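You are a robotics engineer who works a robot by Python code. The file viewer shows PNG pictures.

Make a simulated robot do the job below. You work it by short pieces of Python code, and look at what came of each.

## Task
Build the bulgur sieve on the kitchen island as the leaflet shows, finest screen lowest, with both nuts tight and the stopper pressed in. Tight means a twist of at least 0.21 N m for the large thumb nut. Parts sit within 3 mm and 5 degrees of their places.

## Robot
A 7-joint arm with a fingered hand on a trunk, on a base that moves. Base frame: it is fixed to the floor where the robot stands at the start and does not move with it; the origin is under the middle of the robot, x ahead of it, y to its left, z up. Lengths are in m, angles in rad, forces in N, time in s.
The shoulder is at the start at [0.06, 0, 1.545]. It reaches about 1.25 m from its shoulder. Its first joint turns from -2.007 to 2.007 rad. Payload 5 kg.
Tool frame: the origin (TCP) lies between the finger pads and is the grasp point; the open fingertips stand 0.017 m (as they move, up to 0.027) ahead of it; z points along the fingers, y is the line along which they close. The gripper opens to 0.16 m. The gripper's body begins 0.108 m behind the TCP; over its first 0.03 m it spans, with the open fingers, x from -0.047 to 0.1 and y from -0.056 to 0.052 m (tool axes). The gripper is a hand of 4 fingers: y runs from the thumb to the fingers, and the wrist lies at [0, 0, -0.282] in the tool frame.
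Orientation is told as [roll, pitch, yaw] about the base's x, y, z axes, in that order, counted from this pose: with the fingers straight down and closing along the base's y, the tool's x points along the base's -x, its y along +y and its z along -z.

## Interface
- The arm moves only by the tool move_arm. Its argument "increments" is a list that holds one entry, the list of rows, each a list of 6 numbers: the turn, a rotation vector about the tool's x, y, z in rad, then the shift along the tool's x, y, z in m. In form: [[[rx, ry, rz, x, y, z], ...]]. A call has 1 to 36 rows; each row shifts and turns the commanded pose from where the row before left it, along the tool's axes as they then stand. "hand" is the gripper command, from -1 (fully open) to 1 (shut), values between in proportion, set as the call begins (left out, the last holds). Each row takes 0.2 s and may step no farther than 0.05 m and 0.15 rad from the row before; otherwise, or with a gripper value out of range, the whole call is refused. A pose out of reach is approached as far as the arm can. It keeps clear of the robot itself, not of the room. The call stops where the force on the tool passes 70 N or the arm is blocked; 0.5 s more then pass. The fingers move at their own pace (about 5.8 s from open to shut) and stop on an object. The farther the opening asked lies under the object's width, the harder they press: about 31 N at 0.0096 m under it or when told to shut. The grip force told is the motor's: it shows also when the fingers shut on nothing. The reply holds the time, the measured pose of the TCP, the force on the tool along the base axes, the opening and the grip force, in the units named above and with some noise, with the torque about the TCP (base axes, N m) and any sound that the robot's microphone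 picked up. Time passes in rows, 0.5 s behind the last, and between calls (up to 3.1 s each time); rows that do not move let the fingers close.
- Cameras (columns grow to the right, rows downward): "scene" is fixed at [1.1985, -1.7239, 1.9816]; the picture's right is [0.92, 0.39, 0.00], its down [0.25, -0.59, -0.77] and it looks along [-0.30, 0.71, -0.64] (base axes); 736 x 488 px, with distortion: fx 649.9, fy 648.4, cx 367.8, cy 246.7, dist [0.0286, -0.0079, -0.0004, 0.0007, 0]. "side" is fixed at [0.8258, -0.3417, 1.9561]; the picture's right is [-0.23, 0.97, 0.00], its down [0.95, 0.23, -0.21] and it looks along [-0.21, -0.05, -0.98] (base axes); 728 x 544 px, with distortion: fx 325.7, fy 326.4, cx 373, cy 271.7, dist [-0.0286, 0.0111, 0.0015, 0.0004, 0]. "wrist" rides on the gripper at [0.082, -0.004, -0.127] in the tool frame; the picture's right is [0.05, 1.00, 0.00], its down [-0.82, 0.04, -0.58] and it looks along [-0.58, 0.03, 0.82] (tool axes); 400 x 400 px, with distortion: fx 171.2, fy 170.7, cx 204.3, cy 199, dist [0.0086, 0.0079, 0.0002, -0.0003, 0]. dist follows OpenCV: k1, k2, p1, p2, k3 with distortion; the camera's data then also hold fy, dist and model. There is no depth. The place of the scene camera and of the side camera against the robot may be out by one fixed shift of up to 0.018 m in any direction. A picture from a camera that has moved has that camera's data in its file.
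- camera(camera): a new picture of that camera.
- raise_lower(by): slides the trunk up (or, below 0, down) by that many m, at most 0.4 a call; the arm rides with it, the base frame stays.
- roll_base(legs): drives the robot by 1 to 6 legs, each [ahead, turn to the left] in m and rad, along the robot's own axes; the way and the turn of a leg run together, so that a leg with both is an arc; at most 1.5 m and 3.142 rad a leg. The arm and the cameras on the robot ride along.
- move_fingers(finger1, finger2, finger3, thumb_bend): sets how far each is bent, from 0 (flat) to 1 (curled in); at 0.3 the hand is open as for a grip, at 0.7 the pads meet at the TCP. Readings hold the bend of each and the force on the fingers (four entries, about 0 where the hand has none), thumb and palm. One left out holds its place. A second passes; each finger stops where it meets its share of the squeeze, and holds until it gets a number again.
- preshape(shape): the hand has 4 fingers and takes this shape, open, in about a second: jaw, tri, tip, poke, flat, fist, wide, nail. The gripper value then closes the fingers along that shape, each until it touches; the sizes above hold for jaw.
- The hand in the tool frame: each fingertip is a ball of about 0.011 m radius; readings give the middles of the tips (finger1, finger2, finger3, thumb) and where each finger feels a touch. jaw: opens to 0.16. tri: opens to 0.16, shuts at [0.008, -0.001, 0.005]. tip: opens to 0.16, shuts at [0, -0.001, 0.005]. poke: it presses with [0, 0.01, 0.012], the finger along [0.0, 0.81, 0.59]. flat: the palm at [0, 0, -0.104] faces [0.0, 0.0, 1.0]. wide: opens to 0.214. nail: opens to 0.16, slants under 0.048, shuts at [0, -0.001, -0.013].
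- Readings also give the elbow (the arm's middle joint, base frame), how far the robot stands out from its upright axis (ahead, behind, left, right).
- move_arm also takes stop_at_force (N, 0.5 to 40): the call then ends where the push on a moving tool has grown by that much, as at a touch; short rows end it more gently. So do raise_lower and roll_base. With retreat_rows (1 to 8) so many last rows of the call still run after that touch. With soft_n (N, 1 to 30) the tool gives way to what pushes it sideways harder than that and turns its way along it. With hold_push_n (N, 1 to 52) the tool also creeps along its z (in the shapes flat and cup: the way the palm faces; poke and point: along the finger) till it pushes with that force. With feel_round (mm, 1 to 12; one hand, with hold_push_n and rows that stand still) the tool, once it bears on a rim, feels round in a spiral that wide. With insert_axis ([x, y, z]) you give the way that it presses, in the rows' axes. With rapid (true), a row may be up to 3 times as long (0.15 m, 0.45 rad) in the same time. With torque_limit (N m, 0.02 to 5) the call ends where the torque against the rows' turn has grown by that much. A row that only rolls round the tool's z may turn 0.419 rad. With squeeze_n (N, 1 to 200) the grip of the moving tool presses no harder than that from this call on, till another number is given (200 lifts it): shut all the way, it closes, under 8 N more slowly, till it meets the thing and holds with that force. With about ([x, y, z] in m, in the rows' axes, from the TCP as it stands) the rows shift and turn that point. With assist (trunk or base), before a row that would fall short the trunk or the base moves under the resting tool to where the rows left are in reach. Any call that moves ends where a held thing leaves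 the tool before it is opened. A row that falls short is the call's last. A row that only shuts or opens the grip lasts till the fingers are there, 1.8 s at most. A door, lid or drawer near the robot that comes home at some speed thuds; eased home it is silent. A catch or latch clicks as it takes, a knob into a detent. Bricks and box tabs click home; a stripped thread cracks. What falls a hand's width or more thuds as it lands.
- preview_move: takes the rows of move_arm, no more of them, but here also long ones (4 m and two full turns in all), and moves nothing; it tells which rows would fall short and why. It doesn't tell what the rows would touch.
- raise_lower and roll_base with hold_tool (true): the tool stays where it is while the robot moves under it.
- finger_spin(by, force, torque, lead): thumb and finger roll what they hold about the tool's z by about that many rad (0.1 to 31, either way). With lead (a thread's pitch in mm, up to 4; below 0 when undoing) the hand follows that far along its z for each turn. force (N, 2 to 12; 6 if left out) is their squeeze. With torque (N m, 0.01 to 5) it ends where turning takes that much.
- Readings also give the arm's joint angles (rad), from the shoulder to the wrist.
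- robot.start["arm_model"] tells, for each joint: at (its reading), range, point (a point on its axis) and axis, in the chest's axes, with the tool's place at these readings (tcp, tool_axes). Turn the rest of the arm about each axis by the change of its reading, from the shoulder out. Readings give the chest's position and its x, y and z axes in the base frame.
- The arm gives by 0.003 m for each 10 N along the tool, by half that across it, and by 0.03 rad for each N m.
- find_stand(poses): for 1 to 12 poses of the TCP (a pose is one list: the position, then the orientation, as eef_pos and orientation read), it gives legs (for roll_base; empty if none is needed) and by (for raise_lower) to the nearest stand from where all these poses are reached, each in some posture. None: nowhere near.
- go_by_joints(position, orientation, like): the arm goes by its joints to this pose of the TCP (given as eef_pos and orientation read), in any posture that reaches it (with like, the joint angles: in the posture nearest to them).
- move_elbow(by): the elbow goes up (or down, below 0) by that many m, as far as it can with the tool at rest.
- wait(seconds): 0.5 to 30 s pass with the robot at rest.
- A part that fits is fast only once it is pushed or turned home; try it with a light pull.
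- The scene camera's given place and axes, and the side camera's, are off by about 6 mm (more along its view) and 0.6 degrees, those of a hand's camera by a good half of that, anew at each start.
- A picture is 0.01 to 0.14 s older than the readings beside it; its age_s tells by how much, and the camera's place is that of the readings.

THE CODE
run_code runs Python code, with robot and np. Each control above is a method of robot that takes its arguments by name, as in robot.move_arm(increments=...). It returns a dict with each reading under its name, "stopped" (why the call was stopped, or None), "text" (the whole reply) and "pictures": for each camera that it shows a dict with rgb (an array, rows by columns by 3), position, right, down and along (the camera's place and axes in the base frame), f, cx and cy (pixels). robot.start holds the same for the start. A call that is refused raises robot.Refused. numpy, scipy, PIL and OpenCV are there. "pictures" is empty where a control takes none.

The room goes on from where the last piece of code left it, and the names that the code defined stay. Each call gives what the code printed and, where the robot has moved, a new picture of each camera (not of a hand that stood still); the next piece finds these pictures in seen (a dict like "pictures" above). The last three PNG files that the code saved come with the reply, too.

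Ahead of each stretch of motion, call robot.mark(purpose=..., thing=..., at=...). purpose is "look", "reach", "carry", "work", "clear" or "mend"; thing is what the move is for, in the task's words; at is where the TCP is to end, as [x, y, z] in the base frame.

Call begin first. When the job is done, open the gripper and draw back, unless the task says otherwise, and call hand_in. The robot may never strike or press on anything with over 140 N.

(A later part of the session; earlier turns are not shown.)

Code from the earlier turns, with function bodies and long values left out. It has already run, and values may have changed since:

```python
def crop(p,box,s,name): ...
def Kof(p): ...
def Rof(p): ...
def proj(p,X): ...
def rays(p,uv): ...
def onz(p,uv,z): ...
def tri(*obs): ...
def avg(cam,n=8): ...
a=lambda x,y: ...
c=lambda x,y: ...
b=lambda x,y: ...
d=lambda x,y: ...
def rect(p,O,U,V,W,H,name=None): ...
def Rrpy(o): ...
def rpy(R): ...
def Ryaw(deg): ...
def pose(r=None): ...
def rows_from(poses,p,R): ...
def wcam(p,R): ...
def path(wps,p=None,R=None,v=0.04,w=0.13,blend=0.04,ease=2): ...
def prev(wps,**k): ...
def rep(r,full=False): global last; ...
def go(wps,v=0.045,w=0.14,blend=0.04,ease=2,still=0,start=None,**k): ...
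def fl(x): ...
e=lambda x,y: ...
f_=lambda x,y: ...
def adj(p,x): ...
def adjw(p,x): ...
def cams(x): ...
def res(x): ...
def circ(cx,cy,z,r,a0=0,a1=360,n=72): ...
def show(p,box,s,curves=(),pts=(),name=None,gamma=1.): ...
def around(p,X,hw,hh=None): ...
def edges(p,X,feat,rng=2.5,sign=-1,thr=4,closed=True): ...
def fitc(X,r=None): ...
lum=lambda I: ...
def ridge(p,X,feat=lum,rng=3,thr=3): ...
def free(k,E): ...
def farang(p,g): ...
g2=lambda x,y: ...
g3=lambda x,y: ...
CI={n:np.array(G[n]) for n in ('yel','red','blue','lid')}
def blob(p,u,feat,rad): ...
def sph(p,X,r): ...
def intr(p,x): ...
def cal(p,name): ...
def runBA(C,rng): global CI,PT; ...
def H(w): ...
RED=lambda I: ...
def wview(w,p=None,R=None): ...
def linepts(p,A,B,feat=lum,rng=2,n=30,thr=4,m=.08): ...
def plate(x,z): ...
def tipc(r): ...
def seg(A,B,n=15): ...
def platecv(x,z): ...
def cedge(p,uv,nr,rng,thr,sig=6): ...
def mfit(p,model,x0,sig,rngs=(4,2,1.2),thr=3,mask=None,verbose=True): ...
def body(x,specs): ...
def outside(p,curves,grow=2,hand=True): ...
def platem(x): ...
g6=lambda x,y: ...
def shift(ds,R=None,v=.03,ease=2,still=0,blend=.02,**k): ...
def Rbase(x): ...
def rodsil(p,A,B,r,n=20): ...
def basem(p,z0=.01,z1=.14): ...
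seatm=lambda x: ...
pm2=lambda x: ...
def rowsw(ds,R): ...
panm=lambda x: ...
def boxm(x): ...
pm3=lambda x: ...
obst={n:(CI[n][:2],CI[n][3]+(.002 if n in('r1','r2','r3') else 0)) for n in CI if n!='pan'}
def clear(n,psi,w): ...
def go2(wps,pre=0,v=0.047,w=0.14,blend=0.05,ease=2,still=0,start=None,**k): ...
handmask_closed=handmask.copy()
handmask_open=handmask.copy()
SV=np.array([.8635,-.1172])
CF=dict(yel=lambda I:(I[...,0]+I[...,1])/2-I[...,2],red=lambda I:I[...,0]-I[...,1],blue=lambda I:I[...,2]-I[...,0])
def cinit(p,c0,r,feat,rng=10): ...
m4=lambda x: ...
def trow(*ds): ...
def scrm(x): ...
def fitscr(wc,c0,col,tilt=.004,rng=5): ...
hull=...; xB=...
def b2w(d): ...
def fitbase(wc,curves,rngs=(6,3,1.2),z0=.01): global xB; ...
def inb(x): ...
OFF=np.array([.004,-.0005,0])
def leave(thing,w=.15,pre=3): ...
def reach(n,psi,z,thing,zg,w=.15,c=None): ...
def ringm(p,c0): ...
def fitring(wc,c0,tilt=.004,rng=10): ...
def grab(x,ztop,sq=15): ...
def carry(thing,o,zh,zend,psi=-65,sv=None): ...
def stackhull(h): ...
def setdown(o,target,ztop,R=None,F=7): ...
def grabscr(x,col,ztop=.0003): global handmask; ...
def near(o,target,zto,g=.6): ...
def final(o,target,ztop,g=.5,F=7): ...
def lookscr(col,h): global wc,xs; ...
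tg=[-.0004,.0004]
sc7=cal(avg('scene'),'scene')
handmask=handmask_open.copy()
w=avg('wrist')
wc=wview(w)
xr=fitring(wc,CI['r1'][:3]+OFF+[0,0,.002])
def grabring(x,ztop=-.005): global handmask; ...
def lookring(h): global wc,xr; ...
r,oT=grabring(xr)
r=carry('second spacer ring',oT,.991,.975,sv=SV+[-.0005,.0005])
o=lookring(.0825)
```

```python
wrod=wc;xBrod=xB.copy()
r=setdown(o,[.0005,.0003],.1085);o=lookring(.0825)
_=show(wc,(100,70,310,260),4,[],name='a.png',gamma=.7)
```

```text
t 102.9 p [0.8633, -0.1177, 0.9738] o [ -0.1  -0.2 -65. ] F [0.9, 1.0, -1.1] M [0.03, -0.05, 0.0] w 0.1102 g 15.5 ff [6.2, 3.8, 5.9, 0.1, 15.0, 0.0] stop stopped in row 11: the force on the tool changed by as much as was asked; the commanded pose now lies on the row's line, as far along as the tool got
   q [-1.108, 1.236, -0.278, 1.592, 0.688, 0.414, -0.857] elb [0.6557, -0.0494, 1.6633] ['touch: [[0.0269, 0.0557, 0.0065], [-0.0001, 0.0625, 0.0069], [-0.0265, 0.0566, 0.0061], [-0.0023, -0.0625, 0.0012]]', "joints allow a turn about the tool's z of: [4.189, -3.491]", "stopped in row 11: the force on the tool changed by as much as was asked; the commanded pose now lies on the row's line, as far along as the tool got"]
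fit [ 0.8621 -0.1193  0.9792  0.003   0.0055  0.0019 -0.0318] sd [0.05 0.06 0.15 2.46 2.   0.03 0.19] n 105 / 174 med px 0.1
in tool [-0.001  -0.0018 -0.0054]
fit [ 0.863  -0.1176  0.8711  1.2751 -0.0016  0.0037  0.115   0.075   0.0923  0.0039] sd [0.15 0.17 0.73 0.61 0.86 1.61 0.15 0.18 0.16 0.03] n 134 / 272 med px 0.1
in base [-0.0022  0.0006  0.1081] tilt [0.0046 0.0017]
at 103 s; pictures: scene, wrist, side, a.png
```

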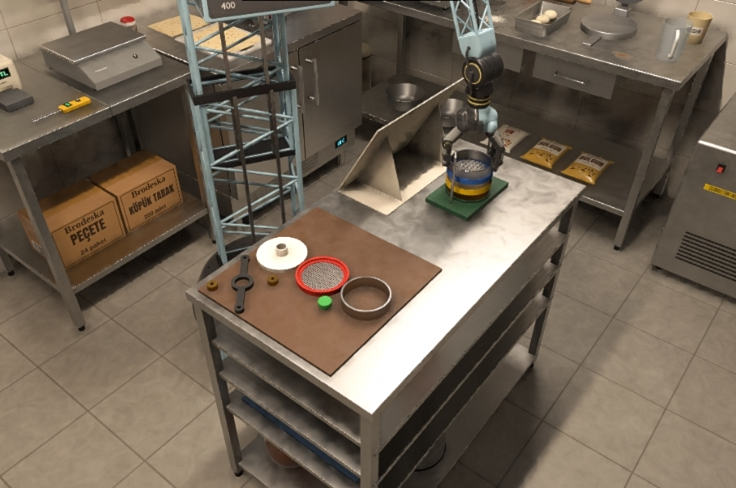

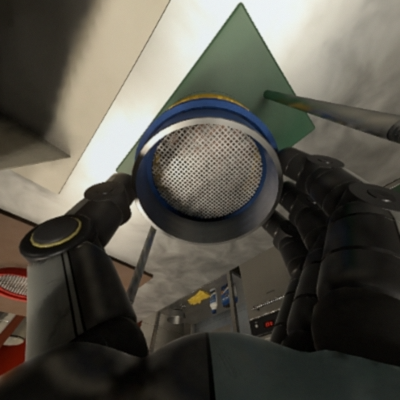

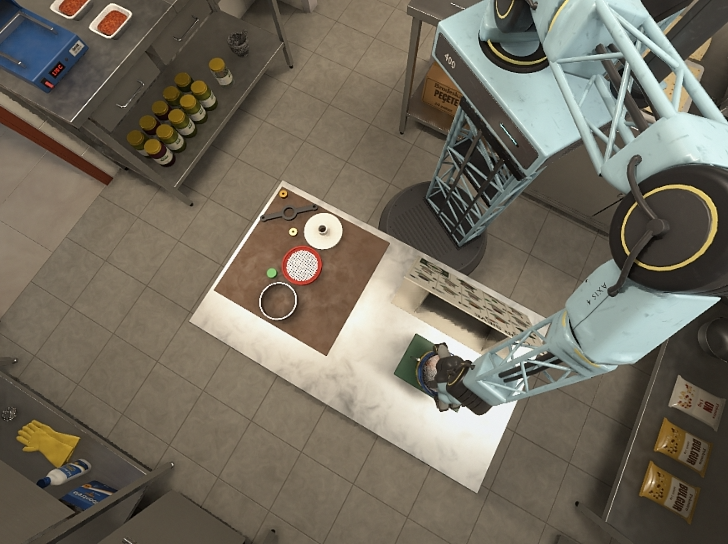

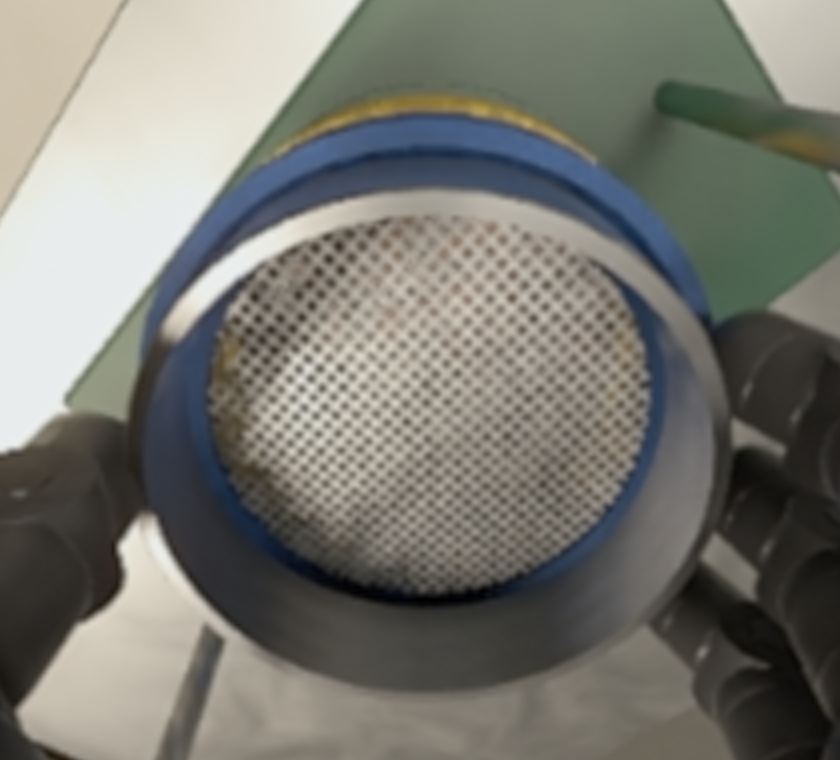

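```python
r=rep(robot.move_arm(increments=[rowsw([b2w([.0017,-.0004,0])],pose()[1])]));o=lookring(.0825)
```

```text
t 103.6 p [0.8639, -0.1162, 0.9743] o [ -0.1  -0.2 -65. ] F [0.2, -0.8, 1.2] M [0.03, -0.02, -0.03] w 0.1101 g 14.9 ff [5.7, 3.6, 5.6, 0.1, 15.5, 0.1] stop None
   q [-1.11, 1.237, -0.279, 1.59, 0.688, 0.415, -0.853] elb [0.6523, -0.0503, 1.664] ['touch: [[0.0259, 0.0552, 0.0064], [-0.0006, 0.0621, 0.0064], [-0.0264, 0.0554, 0.0057], [-0.0016, -0.0619, 0.0022]]', "joints allow a turn about the tool's z of: [4.189, -3.491]"]
fit [ 0.8627 -0.1179  0.9797  0.0007  0.0059  0.0018 -0.0319] sd [0.05 0.06 0.15 2.47 1.98 0.03 0.18] n 107 / 174 med px 0.11
in tool [-0.001  -0.0018 -0.0053]
fit [ 0.863  -0.1182  0.8717  1.275  -0.002   0.0031  0.115   0.075   0.0923  0.0039] sd [0.15 0.16 0.74 0.62 0.85 1.64 0.15 0.17 0.16 0.03] n 131 / 272 med px 0.08
in base [-0.0001  0.0006  0.1079] tilt [0.0027 0.0028]
at 104 s; pictures: scene, wrist, side
```

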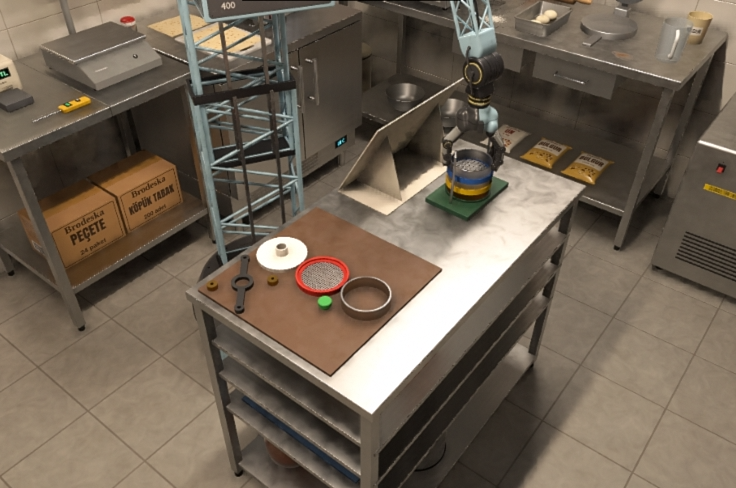

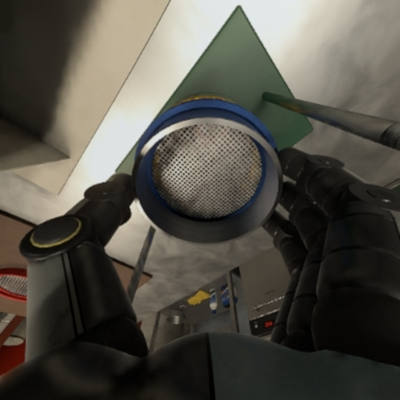

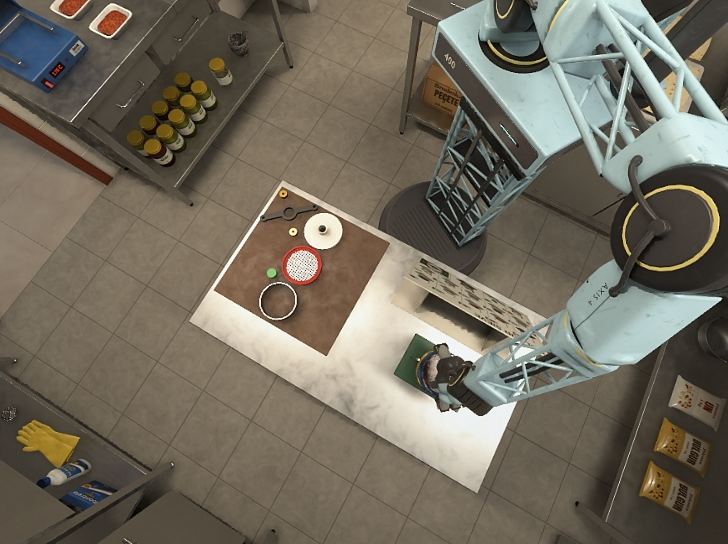

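```python
obst.pop('r1')
r=leave('second spacer ring',pre=1);assert r['grip_width']>.135
r=reach('red',-46,.91,'coarsest (red) screen',.878,w=.153)
handmask=handmask_open.copy()
w=avg('wrist');wc=wview(w);xs=fitscr(wc,CI['red'][:3]+OFF+[0,0,.002],'red',rng=10);wred=wc
_=show(wc,(90,60,320,260),4.5,scrm(xs),name='a.png',gamma=.8)
```

```text
t 105.7 p [0.8637, -0.1139, 0.9737] o [ -0.2  -0.3 -65. ] F [-0.1, -0.8, 0.7] M [-0.03, 0.0, 0.05] w 0.1509 g 0.0 ff [0.1, 0.1, 0.0, 0.0, 0.0, 0.0] stop None
   q [-1.112, 1.237, -0.279, 1.588, 0.688, 0.415, -0.852] elb [0.6543, -0.0482, 1.6664] ['mean force: [0.03, -0.2, 0.06]', "joints allow a turn about the tool's z of: [4.189, -3.491]"]
t 110.3 p [0.6273, -0.633, 0.9082] o [  0.    0.3 -46.2] F [0.3, 0.2, -0.3] M [0.0, -0.03, -0.02] w 0.1523 g 0.0 ff [0.1, 0.1, 0.1, 0.0, 0.0, 0.0] stop None
   q [-0.061, 1.299, -0.077, 1.655, 0.377, 0.209, -1.883] elb [0.5553, -0.5246, 1.6305] ["joints allow a turn about the tool's z of: [5.585, -2.443]"]
fit [ 0.6278 -0.6336  0.8784 -0.0054  0.0046  0.0521 -0.0064] sd [0.06 0.06 0.13 2.35 2.36 0.08 0.24] n 103 / 132 med px 0.11
in tool [-0.0009 -0.      0.0298]
at 110 s; pictures: scene, wrist, side, a.png
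```

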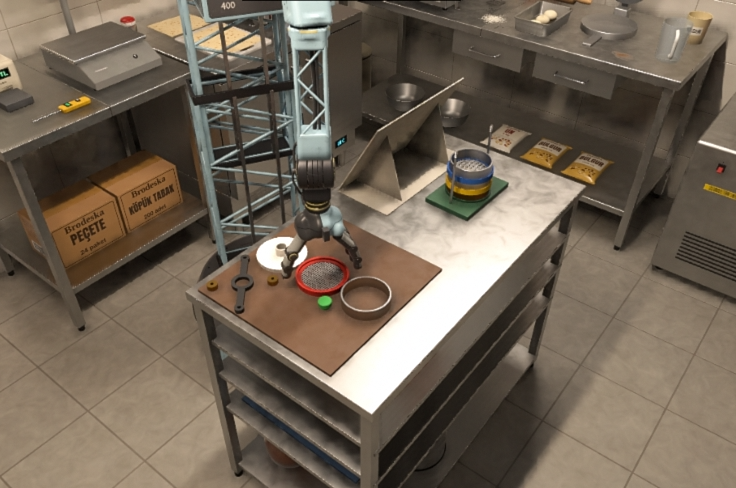

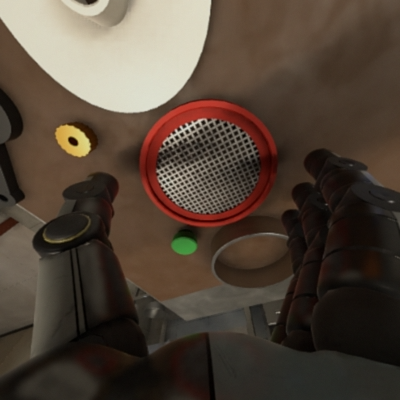

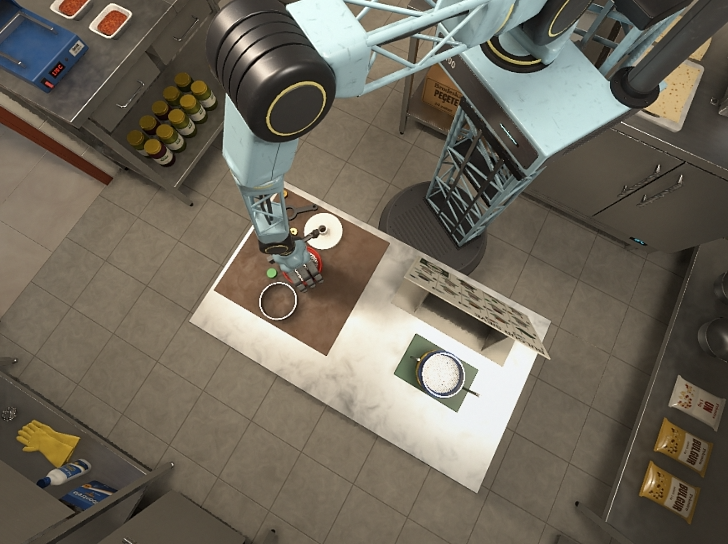

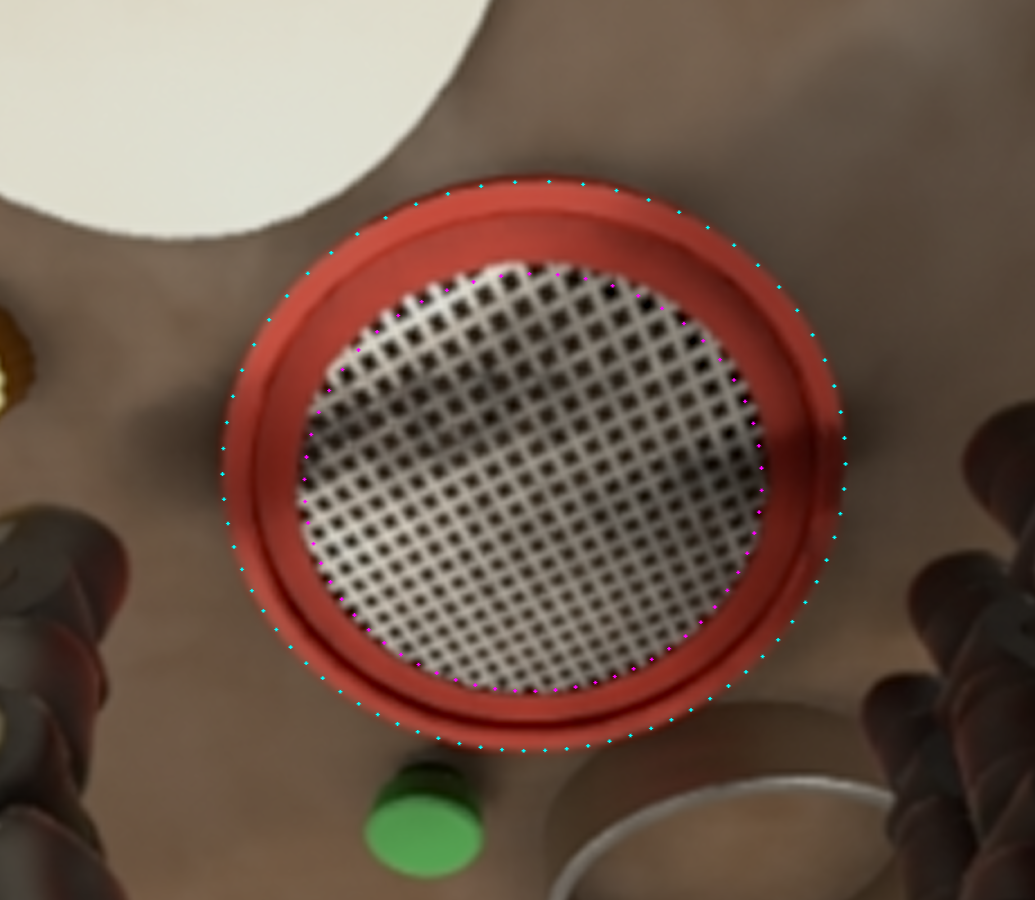

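```python
def fitscr(wc,c0,col,tilt=.004,rng=5):
    c0=cinit(wc,c0,.068,CF[col],rng)
    x,E=mfit(wc,scrm,[*c0,0,0,.0538,-.0075],[.005]*3+[tilt,tilt,.001,.002],rngs=(1.8,1.2,1),mask=outside(wc,[],grow=0))
    p_,R_=pose();print('in tool',R_.T@(x[:3]-p_));return x
r,oT=grabscr(xs,'red',.0006)
assert abs(oT[0])<.006 and -.003<oT[2]<.0022 and r['finger forces'][4]>3
r=carry('coarsest (red) screen',oT,1.003,.99,sv=SV+[-.0005,.0005])
o=lookscr('red',.0825)
_=show(wc,(40,0,400,300),3.3,scrm(xs)+[np.vstack(basem(wc)(xB)),circ(xB[0],xB[1],xB[2]+.0825,.068)],name='a.png',gamma=.7)
```

```text
t 111.5 p [0.6287, -0.6304, 0.8786] o [  0.    0.2 -46.2] F [0.3, -0.2, 0.2] M [0.01, -0.02, -0.02] w 0.1523 g 0.0 ff [0.0, 0.0, 0.0, 0.0, 0.0, 0.1] stop None
   q [-0.056, 1.354, -0.068, 1.611, 0.37, 0.194, -1.876] elb [0.5574, -0.5273, 1.6026] ["joints allow a turn about the tool's z of: [5.585, -2.443]"]
t 113.7 p [0.6287, -0.6303, 0.8787] o [ -0.1   0.3 -46.1] F [0.6, 0.1, 0.0] M [-0.04, 0.07, -0.04] w 0.1248 g 15.1 ff [5.4, 2.8, 6.2, 0.1, 14.3, 0.0] stop None
   q [-0.058, 1.353, -0.07, 1.611, 0.37, 0.194, -1.876] elb [0.5574, -0.5273, 1.6026] ['mean force: [0.02, 0.17, -0.01]', 'touch: [[0.0272, 0.0604, 0.0061], [-0.0013, 0.0673, 0.0069], [-0.029, 0.0634, 0.0056], [0.001, -0.0676, 0.0031]]', "joints allow a turn about the tool's z of: [5.585, -2.443]"]
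[-0.0029 -0.0005  0.0766]
fit [ 0.6287 -0.6323  0.8788 -0.0011  0.0103  0.0536 -0.0084] sd [0.05 0.06 0.17 2.56 2.5  0.06 0.18] n 90 / 132 med px 0.11
in tool [-0.0014 -0.0013 -0.0002]
t 118.1 p [0.8639, -0.1175, 1.0718] o [  0.1  -0.2 -65.2] F [1.3, 0.8, -1.1] M [-0.03, 0.02, 0.02] w 0.1238 g 14.5 ff [5.5, 2.6, 6.1, 0.1, 14.4, 0.1] stop None
   q [-1.147, 1.068, -0.332, 1.693, 0.644, 0.489, -0.826] elb [0.6213, -0.0446, 1.7433] ['touch: [[0.0266, 0.0607, 0.006], [-0.0014, 0.0672, 0.0065], [-0.0282, 0.0636, 0.0057], [0.0012, -0.0669, 0.004]]', "joints allow a turn about the tool's z of: [4.189, -3.491]"]
t 119.4 p [0.8627, -0.1133, 1.0016] o [  0.2   0.3 -65.1] F [-0.5, 0.6, -1.0] M [-0.03, -0.01, 0.02] w 0.1238 g 15.0 ff [5.4, 2.8, 6.1, 0.1, 14.5, 0.0] stop None
   q [-1.114, 1.187, -0.284, 1.623, 0.684, 0.433, -0.857] elb [0.6495, -0.0514, 1.6876] ['touch: [[0.0275, 0.061, 0.0056], [-0.0008, 0.0672, 0.0072], [-0.0279, 0.0625, 0.0058], [0.0012, -0.0669, 0.0036]]', "joints allow a turn about the tool's z of: [4.189, -3.491]"]
fit [ 0.8619 -0.1153  1.0008 -0.0025  0.0062  0.0536 -0.0081] sd [0.07 0.06 0.18 2.72 2.39 0.07 0.15] n 96 / 132 med px 0.17
in tool [-0.0015 -0.0016  0.0008]
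fit [ 0.8614 -0.1164  0.8695  1.2741 -0.0009  0.0031  0.115   0.075   0.0922  0.0039] sd [0.12 0.12 0.55 0.75 0.85 1.27 0.15 0.14 0.15 0.03] n 128 / 272 med px 0.1
in base [0.001  0.0002 0.1313] tilt [-0.0016  0.0031]
at 119 s; pictures: scene, wrist, side, a.png
```

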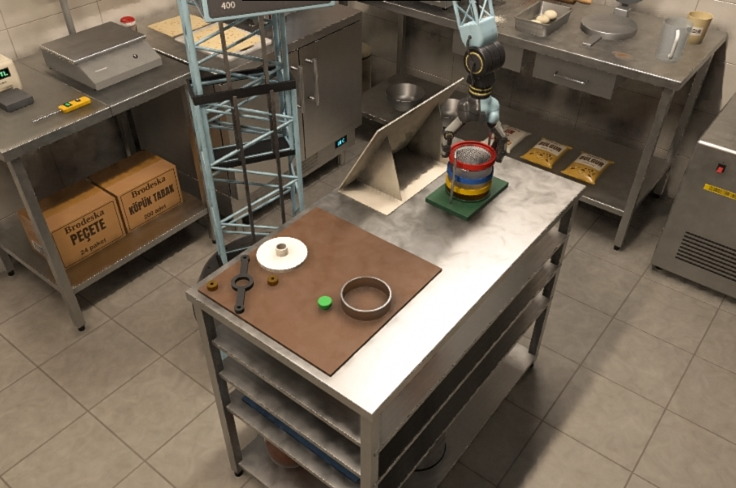

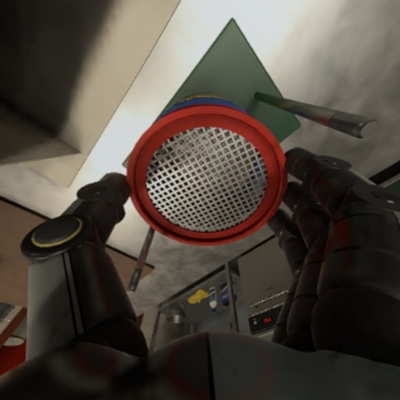

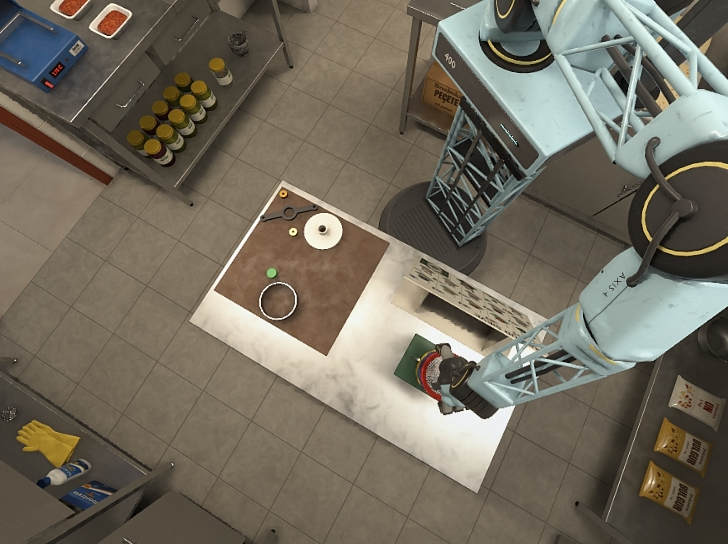

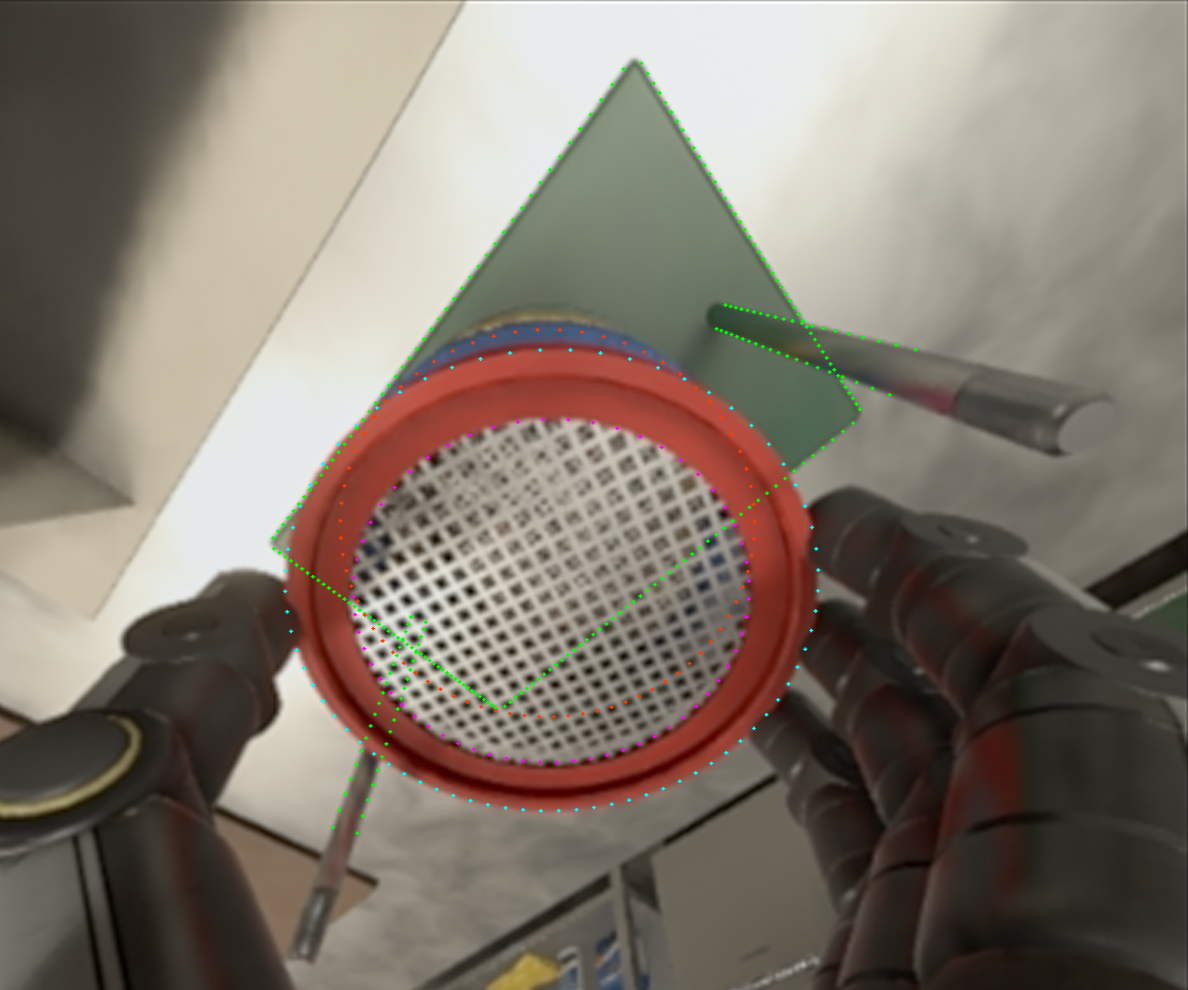

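```python
wrod2=wc;xBrod2=xB.copy()
final(o,[0,.0002],.1183,g=.9);o=lookscr('red',.0825)
```

```text
t 122.2 p [0.8622, -0.1153, 0.9898] o [  0.2   0.3 -65.1] F [0.6, 0.2, 0.3] M [0.02, 0.06, 0.01] w 0.1245 g 15.1 ff [5.7, 2.3, 6.5, 0.1, 13.8, 0.0] stop stopped in row 11: the force on the tool changed by as much as was asked; the commanded pose now lies on the row's line, as far along as the tool got
   q [-1.107, 1.204, -0.274, 1.614, 0.682, 0.419, -0.855] elb [0.6543, -0.0534, 1.6803] ['touch: [[0.0274, 0.0608, 0.0065], [-0.0009, 0.066, 0.0071], [-0.0276, 0.0628, 0.0075], [0.0003, -0.0666, 0.0024]]', "joints allow a turn about the tool's z of: [4.189, -3.491]", "stopped in row 11: the force on the tool changed by as much as was asked; the commanded pose now lies on the row's line, as far along as the tool got"]
fit [ 0.8614 -0.1173  0.9891  0.0034  0.0127  0.0538 -0.0079] sd [0.07 0.06 0.18 2.72 2.37 0.06 0.16] n 93 / 132 med px 0.15
in tool [-0.0015 -0.0015  0.0007]
fit [ 0.8623 -0.1178  0.8705  1.2749 -0.0008  0.0039  0.1151  0.0749  0.0923  0.0039] sd [0.16 0.17 0.79 0.73 0.93 1.66 0.16 0.18 0.16 0.03] n 126 / 272 med px 0.09
in base [0.     0.0014 0.1186] tilt [0.0042 0.0088]
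at 122 s; pictures: scene, wrist, side
```

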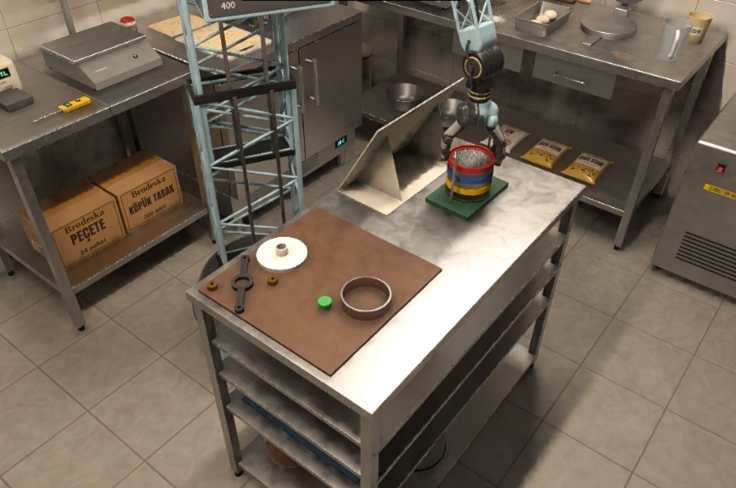

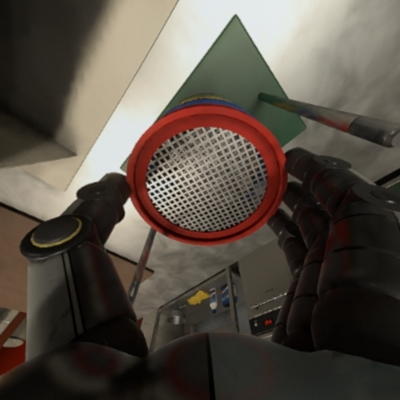

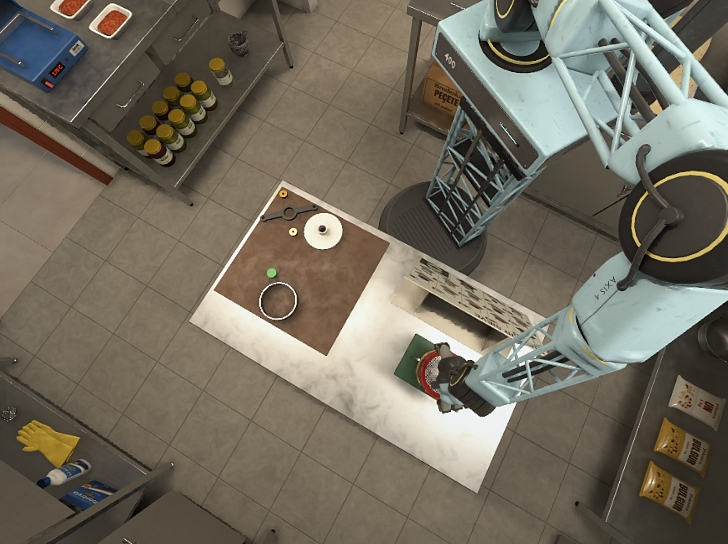

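```python
obst.pop('red');print([(psi,clear('r2',psi,.15)) for psi in range(-95,-75,4)])
r=leave('coarsest (red) screen',pre=1);assert r['grip_width']>.14
r=reach('r2',-90,.925,'third spacer ring',.888,w=.15)
handmask=handmask_open.copy()
w=avg('wrist');wc=wview(w);xr=fitring(wc,CI['r2'][:3]+OFF+[0,0,.002]);wr2=wc
_=show(wc,(90,60,320,260),4.5,ringm(wc,xr)(xr),name='a.png',gamma=.8)
```

```text
[(-95, (0.0311, 'stop')), (-91, (0.025, 'stop')), (-87, (0.0188, 'stop')), (-83, (0.0127, 'stop')), (-79, (0.0066, 'stop'))]
t 124.0 p [0.8621, -0.1154, 0.9895] o [  0.2   0.3 -65.1] F [-0.6, 0.2, 0.6] M [-0.02, 0.04, 0.0] w 0.1502 g 0.1 ff [0.0, 0.0, 0.1, 0.1, 0.0, 0.0] stop None
   q [-1.105, 1.204, -0.272, 1.616, 0.682, 0.417, -0.859] elb [0.6502, -0.0547, 1.6786] ['mean force: [0.21, 0.2, 0.24]', "joints allow a turn about the tool's z of: [4.189, -3.491]"]
t 128.7 p [0.7683, -0.6693, 0.926] o [ -0.3  -0.3 -89.8] F [0.0, 0.1, -0.8] M [-0.04, -0.02, 0.01] w 0.1501 g 0.2 ff [0.1, 0.0, 0.0, 0.1, 0.1, 0.0] stop None
   q [-0.326, 1.412, -0.36, 1.29, 0.693, 0.565, -1.136] elb [0.6303, -0.4289, 1.5798] ["joints allow a turn about the tool's z of: [4.363, -2.967]"]
fit [ 0.7651 -0.6698  0.8928  0.0022  0.0073  0.0021 -0.0321] sd [0.05 0.04 0.11 2.09 1.78 0.03 0.19] n 166 / 174 med px 0.1
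in tool [-0.0003 -0.003   0.0332]
at 129 s; pictures: scene, wrist, side, a.png
```

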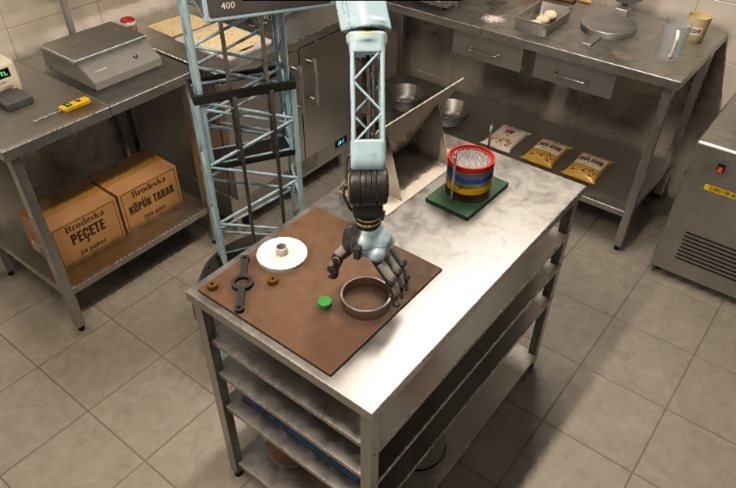

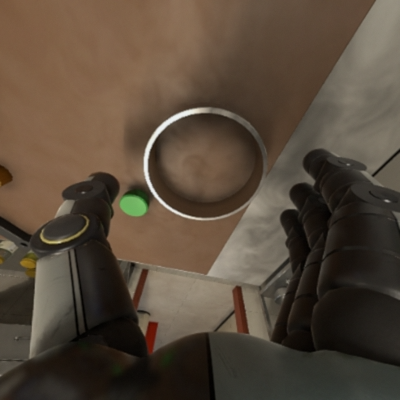

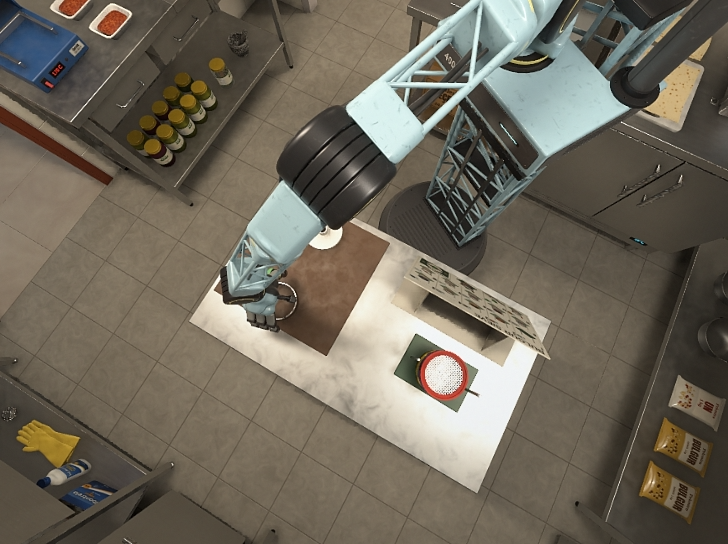

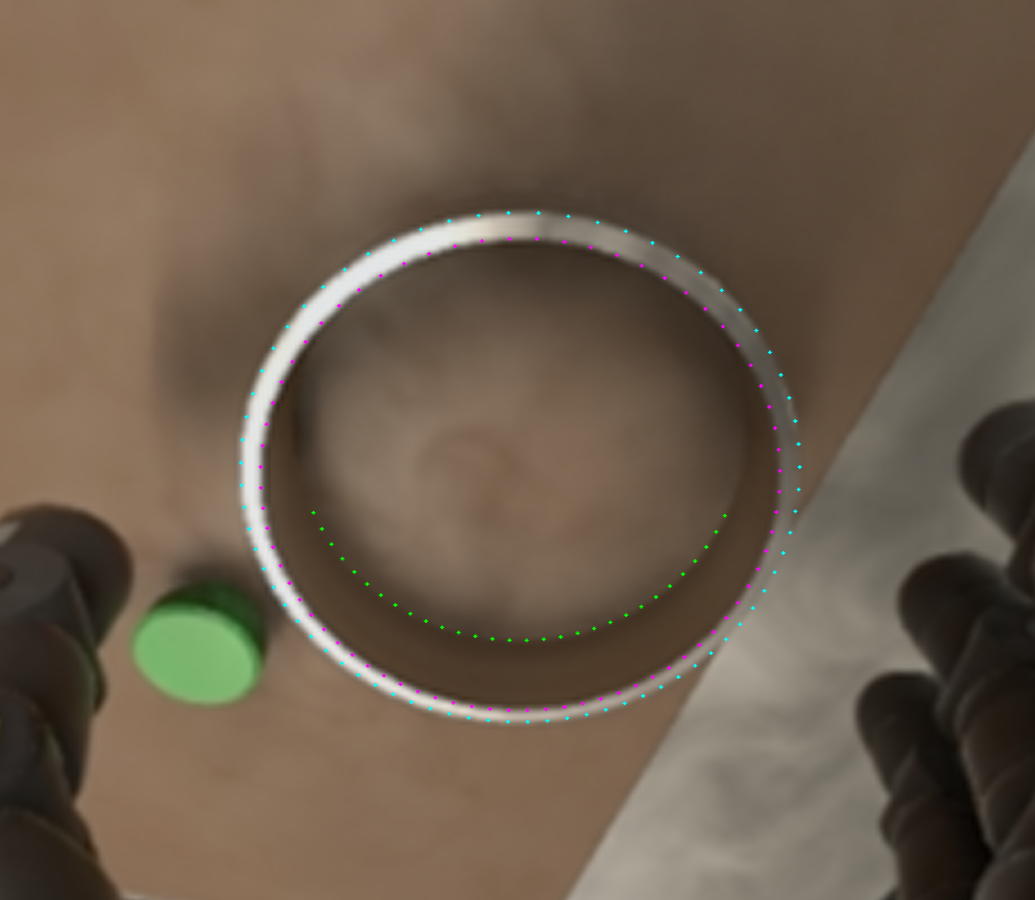

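```python
r,oT=grabring(xr)
assert abs(oT[0])<.006 and -.009<oT[2]<-.001 and r['finger forces'][4]>3
r=carry('third spacer ring',oT,1.023,1.01,sv=SV+[-.001,0])
o=lookring(.1185)
_=show(wc,(40,0,400,300),3.3,ringm(wc,xr)(xr)+[np.vstack(basem(wc)(xB)),circ(xB[0],xB[1],xB[2]+.1185,.068),circ(xB[0],xB[1],xB[2]+.1105,.0538)],name='a.png',gamma=.7)
```

```text
t 131.4 p [0.7671, -0.6697, 0.8884] o [ -0.2  -0.3 -90. ] F [-0.2, -0.3, 0.3] M [0.0, -0.05, 0.02] w 0.1091 g 14.9 ff [5.3, 4.2, 5.7, 0.1, 15.7, 0.0] stop None
   q [-0.309, 1.478, -0.346, 1.225, 0.688, 0.552, -1.124] elb [0.6266, -0.4333, 1.5455] ['mean force: [0.08, 0.06, -0.03]', 'touch: [[0.0259, 0.0548, 0.0058], [0.0008, 0.0613, 0.0063], [-0.0269, 0.0543, 0.0062], [-0.0015, -0.0633, 0.0022]]', "joints allow a turn about the tool's z of: [4.363, -2.967]"]
fit [ 0.7645 -0.6694  0.8934  0.0056  0.01    0.002  -0.032 ] sd [0.06 0.05 0.14 2.37 1.73 0.03 0.16] n 120 / 174 med px 0.1
in tool [ 0.0003 -0.0026 -0.005 ]
t 136.0 p [0.8628, -0.1157, 1.07] o [  0.4   0.1 -64.5] F [0.1, 0.1, -1.8] M [0.0, 0.0, 0.02] w 0.1082 g 14.4 ff [5.5, 4.8, 6.0, 0.0, 16.3, 0.1] stop None
   q [-1.14, 1.07, -0.319, 1.695, 0.642, 0.478, -0.836] elb [0.6235, -0.0462, 1.7453] ['touch: [[0.0254, 0.0541, 0.0055], [0.0004, 0.0617, 0.0066], [-0.0269, 0.0535, 0.0059], [-0.0006, -0.0638, 0.0014]]', "joints allow a turn about the tool's z of: [4.189, -3.491]"]
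t 137.3 p [0.8644, -0.1162, 1.0251] o [ -0.2   0.1 -65.1] F [-0.4, 0.6, -0.9] M [0.0, -0.02, 0.0] w 0.1082 g 15.0 ff [5.4, 4.7, 5.9, 0.0, 16.3, 0.0] stop None
   q [-1.127, 1.152, -0.305, 1.641, 0.668, 0.459, -0.84] elb [0.6419, -0.0484, 1.7058] ['touch: [[0.0259, 0.0535, 0.0056], [0.0016, 0.0614, 0.0069], [-0.0272, 0.054, 0.0067], [-0.0006, -0.0632, 0.0011]]', "joints allow a turn about the tool's z of: [4.189, -3.491]"]
fit [ 0.8617 -0.1172  1.0302  0.0126  0.0136  0.0019 -0.0331] sd [0.05 0.06 0.15 2.47 2.02 0.03 0.18] n 106 / 174 med px 0.2
in tool [ 0.0002 -0.0029 -0.0051]
fit [ 0.8617 -0.1173  0.8715  1.2753 -0.0013  0.0036  0.1151  0.075   0.0922  0.0038] sd [0.12 0.12 0.53 0.76 0.91 1.4  0.15 0.13 0.15 0.04] n 123 / 272 med px 0.08
in base [-0.0003  0.0005  0.1587] tilt [0.0138 0.0099]
at 137 s; pictures: scene, wrist, side, a.png
```

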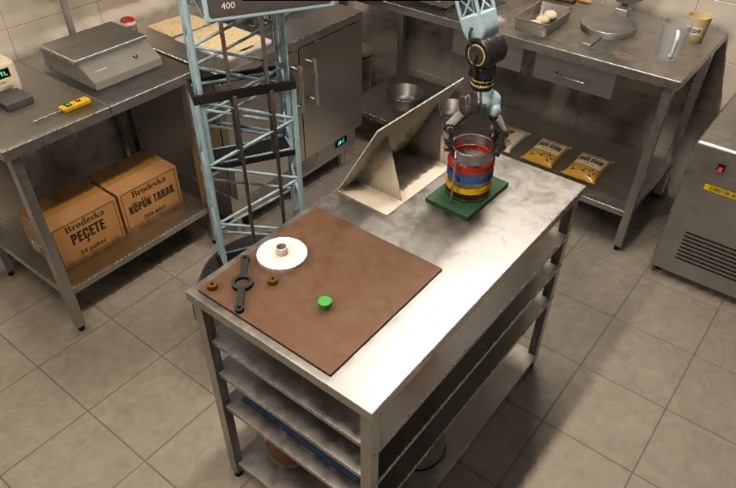

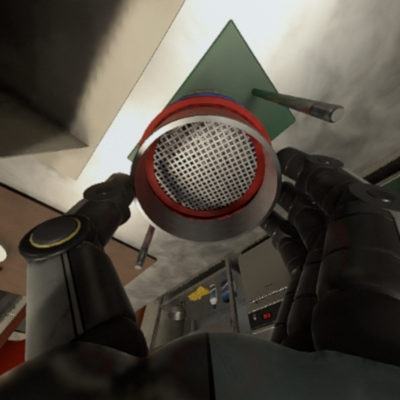

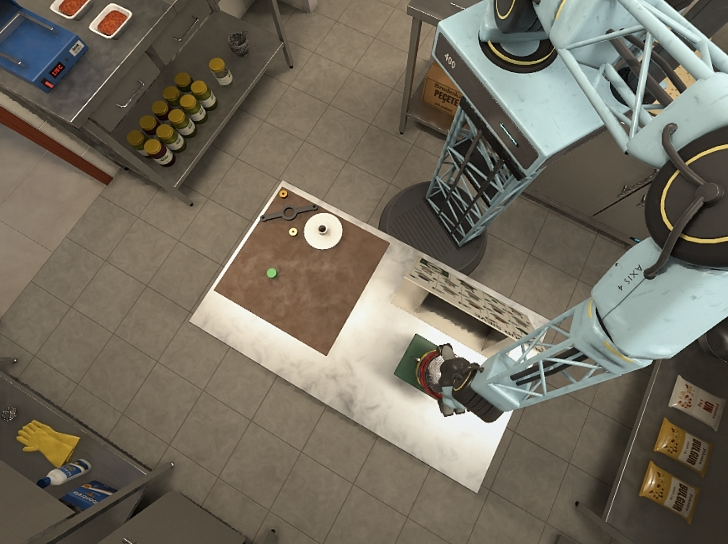

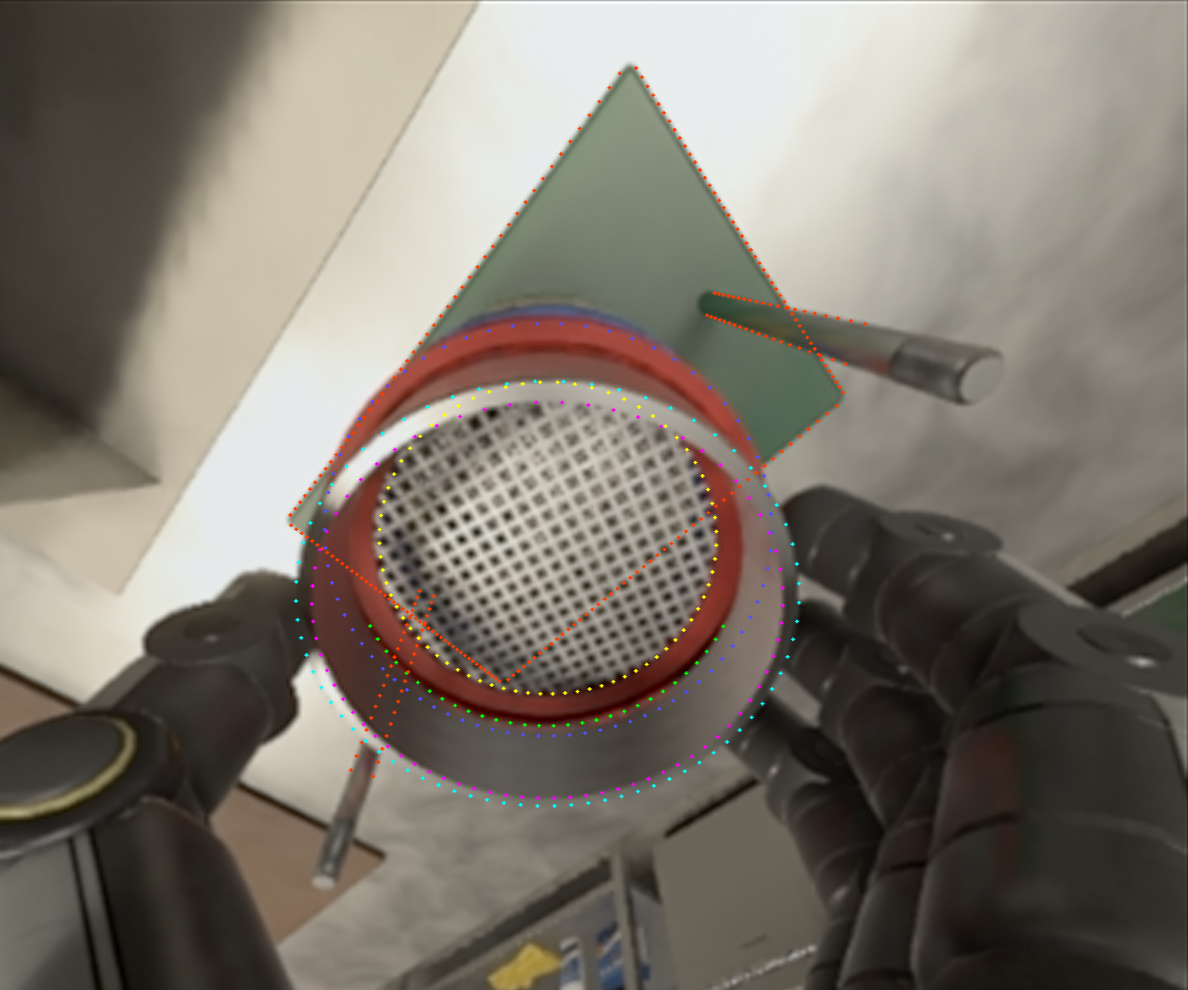

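```python
wrod3=wc;xBrod3=xB.copy()
r=setdown(o,[0,.0002],.1442);o=lookring(.1185)
```

```text
t 139.9 p [0.8651, -0.117, 1.011] o [ -0.2   0.1 -65.1] F [0.5, 1.5, 0.3] M [0.0, -0.02, 0.01] w 0.107 g 14.5 ff [5.6, 4.5, 6.3, 0.0, 16.4, 0.0] stop stopped in row 11: the force on the tool changed by as much as was asked; the commanded pose now lies on the row's line, as far along as the tool got
   q [-1.117, 1.175, -0.293, 1.625, 0.665, 0.445, -0.84] elb [0.6438, -0.0506, 1.693] ['touch: [[0.0258, 0.0536, 0.0065], [0.0013, 0.06, 0.0062], [-0.0267, 0.0534, 0.0061], [-0.0009, -0.0633, 0.0016]]', "joints allow a turn about the tool's z of: [4.189, -3.491]", "stopped in row 11: the force on the tool changed by as much as was asked; the commanded pose now lies on the row's line, as far along as the tool got"]
fit [ 0.8619 -0.1182  1.0163  0.0057  0.0076  0.0019 -0.0318] sd [0.05 0.06 0.15 2.44 2.09 0.03 0.18] n 105 / 174 med px 0.12
in tool [ 0.0003 -0.0034 -0.0053]
fit [ 0.8623 -0.1171  0.8714  1.2753 -0.0015  0.0046  0.1151  0.075   0.0922  0.0038] sd [0.11 0.11 0.5  0.71 0.86 1.2  0.15 0.13 0.14 0.04] n 124 / 272 med px 0.09
in base [-0.0015  0.0006  0.1449] tilt [0.0072 0.003 ]
at 140 s; pictures: scene, wrist, side
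```

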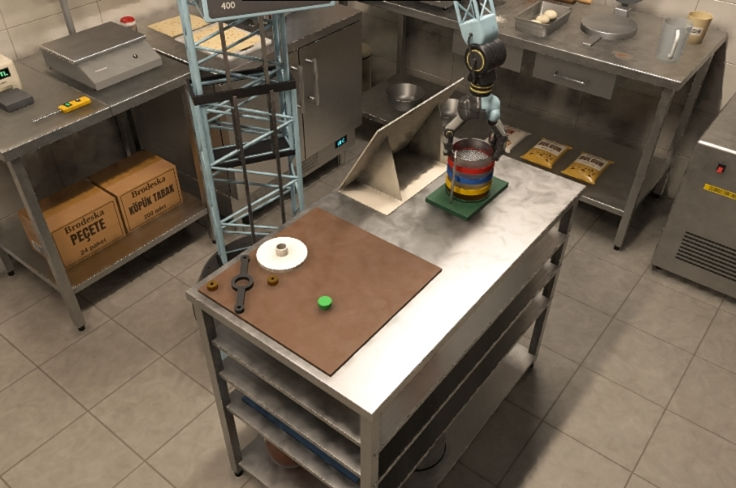

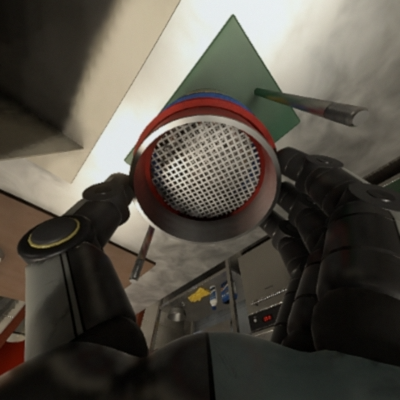

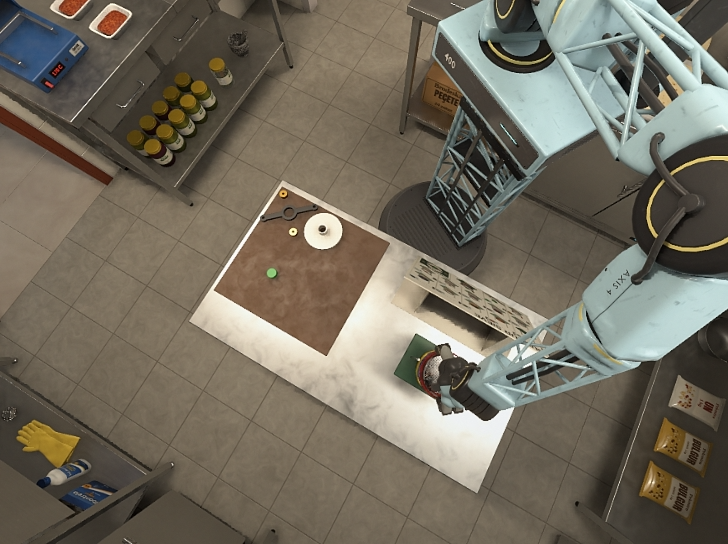

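```python
p_,R_=pose();robot.mark(purpose='clear',thing='third spacer ring',at=fl(p_))
r=rep(robot.preshape(shape='tip'));print(r['fingertips']);assert r['grip_width']>.135
r=reach('lid',-65,.925,'lid',.892,w=.052)
print(r['fingertips'])
w=avg('wrist');wc=wview(w);wlid=wc
_=show(wc,(0,0,400,340),3,[circ(*(CI['lid'][:3]+OFF+[0,0,.0025]),.068)],name='a.png',gamma=.8)
```

```text
t 140.9 p [0.8653, -0.117, 1.0109] o [ -0.2   0.1 -65.1] F [0.5, 0.2, -0.1] M [0.01, -0.01, 0.01] w 0.1586 g 0.2 ff [0.1, 0.1, 0.0, 0.1, 0.0, 0.1] stop None
   q [-1.117, 1.176, -0.293, 1.625, 0.665, 0.445, -0.84] elb [0.6438, -0.0506, 1.693] []
[[0.0301, 0.1212, -0.0121], [0.0003, 0.0893, 0.0053], [-0.0299, 0.1187, -0.0098], [-0.0004, -0.0928, 0.0041]]
t 145.7 p [0.4906, -0.5916, 0.9235] o [ -0.2   0.1 -65.1] F [-0.1, -0.6, 0.7] M [0.01, -0.03, 0.01] w 0.0527 g 0.2 ff [0.1, 0.1, 0.0, 0.0, 0.1, 0.0] stop None
   q [0.162, 1.225, 0.03, 1.976, 0.49, -0.066, -1.864] elb [0.4742, -0.5841, 1.6686] ["joints allow a turn about the tool's z of: [6.283, -3.491]"]
[[0.0301, 0.1234, -0.0137], [0.0006, 0.0358, 0.006], [-0.0295, 0.1255, -0.0149], [-0.001, -0.0395, 0.0036]]
at 146 s; pictures: scene, wrist, side, a.png
```

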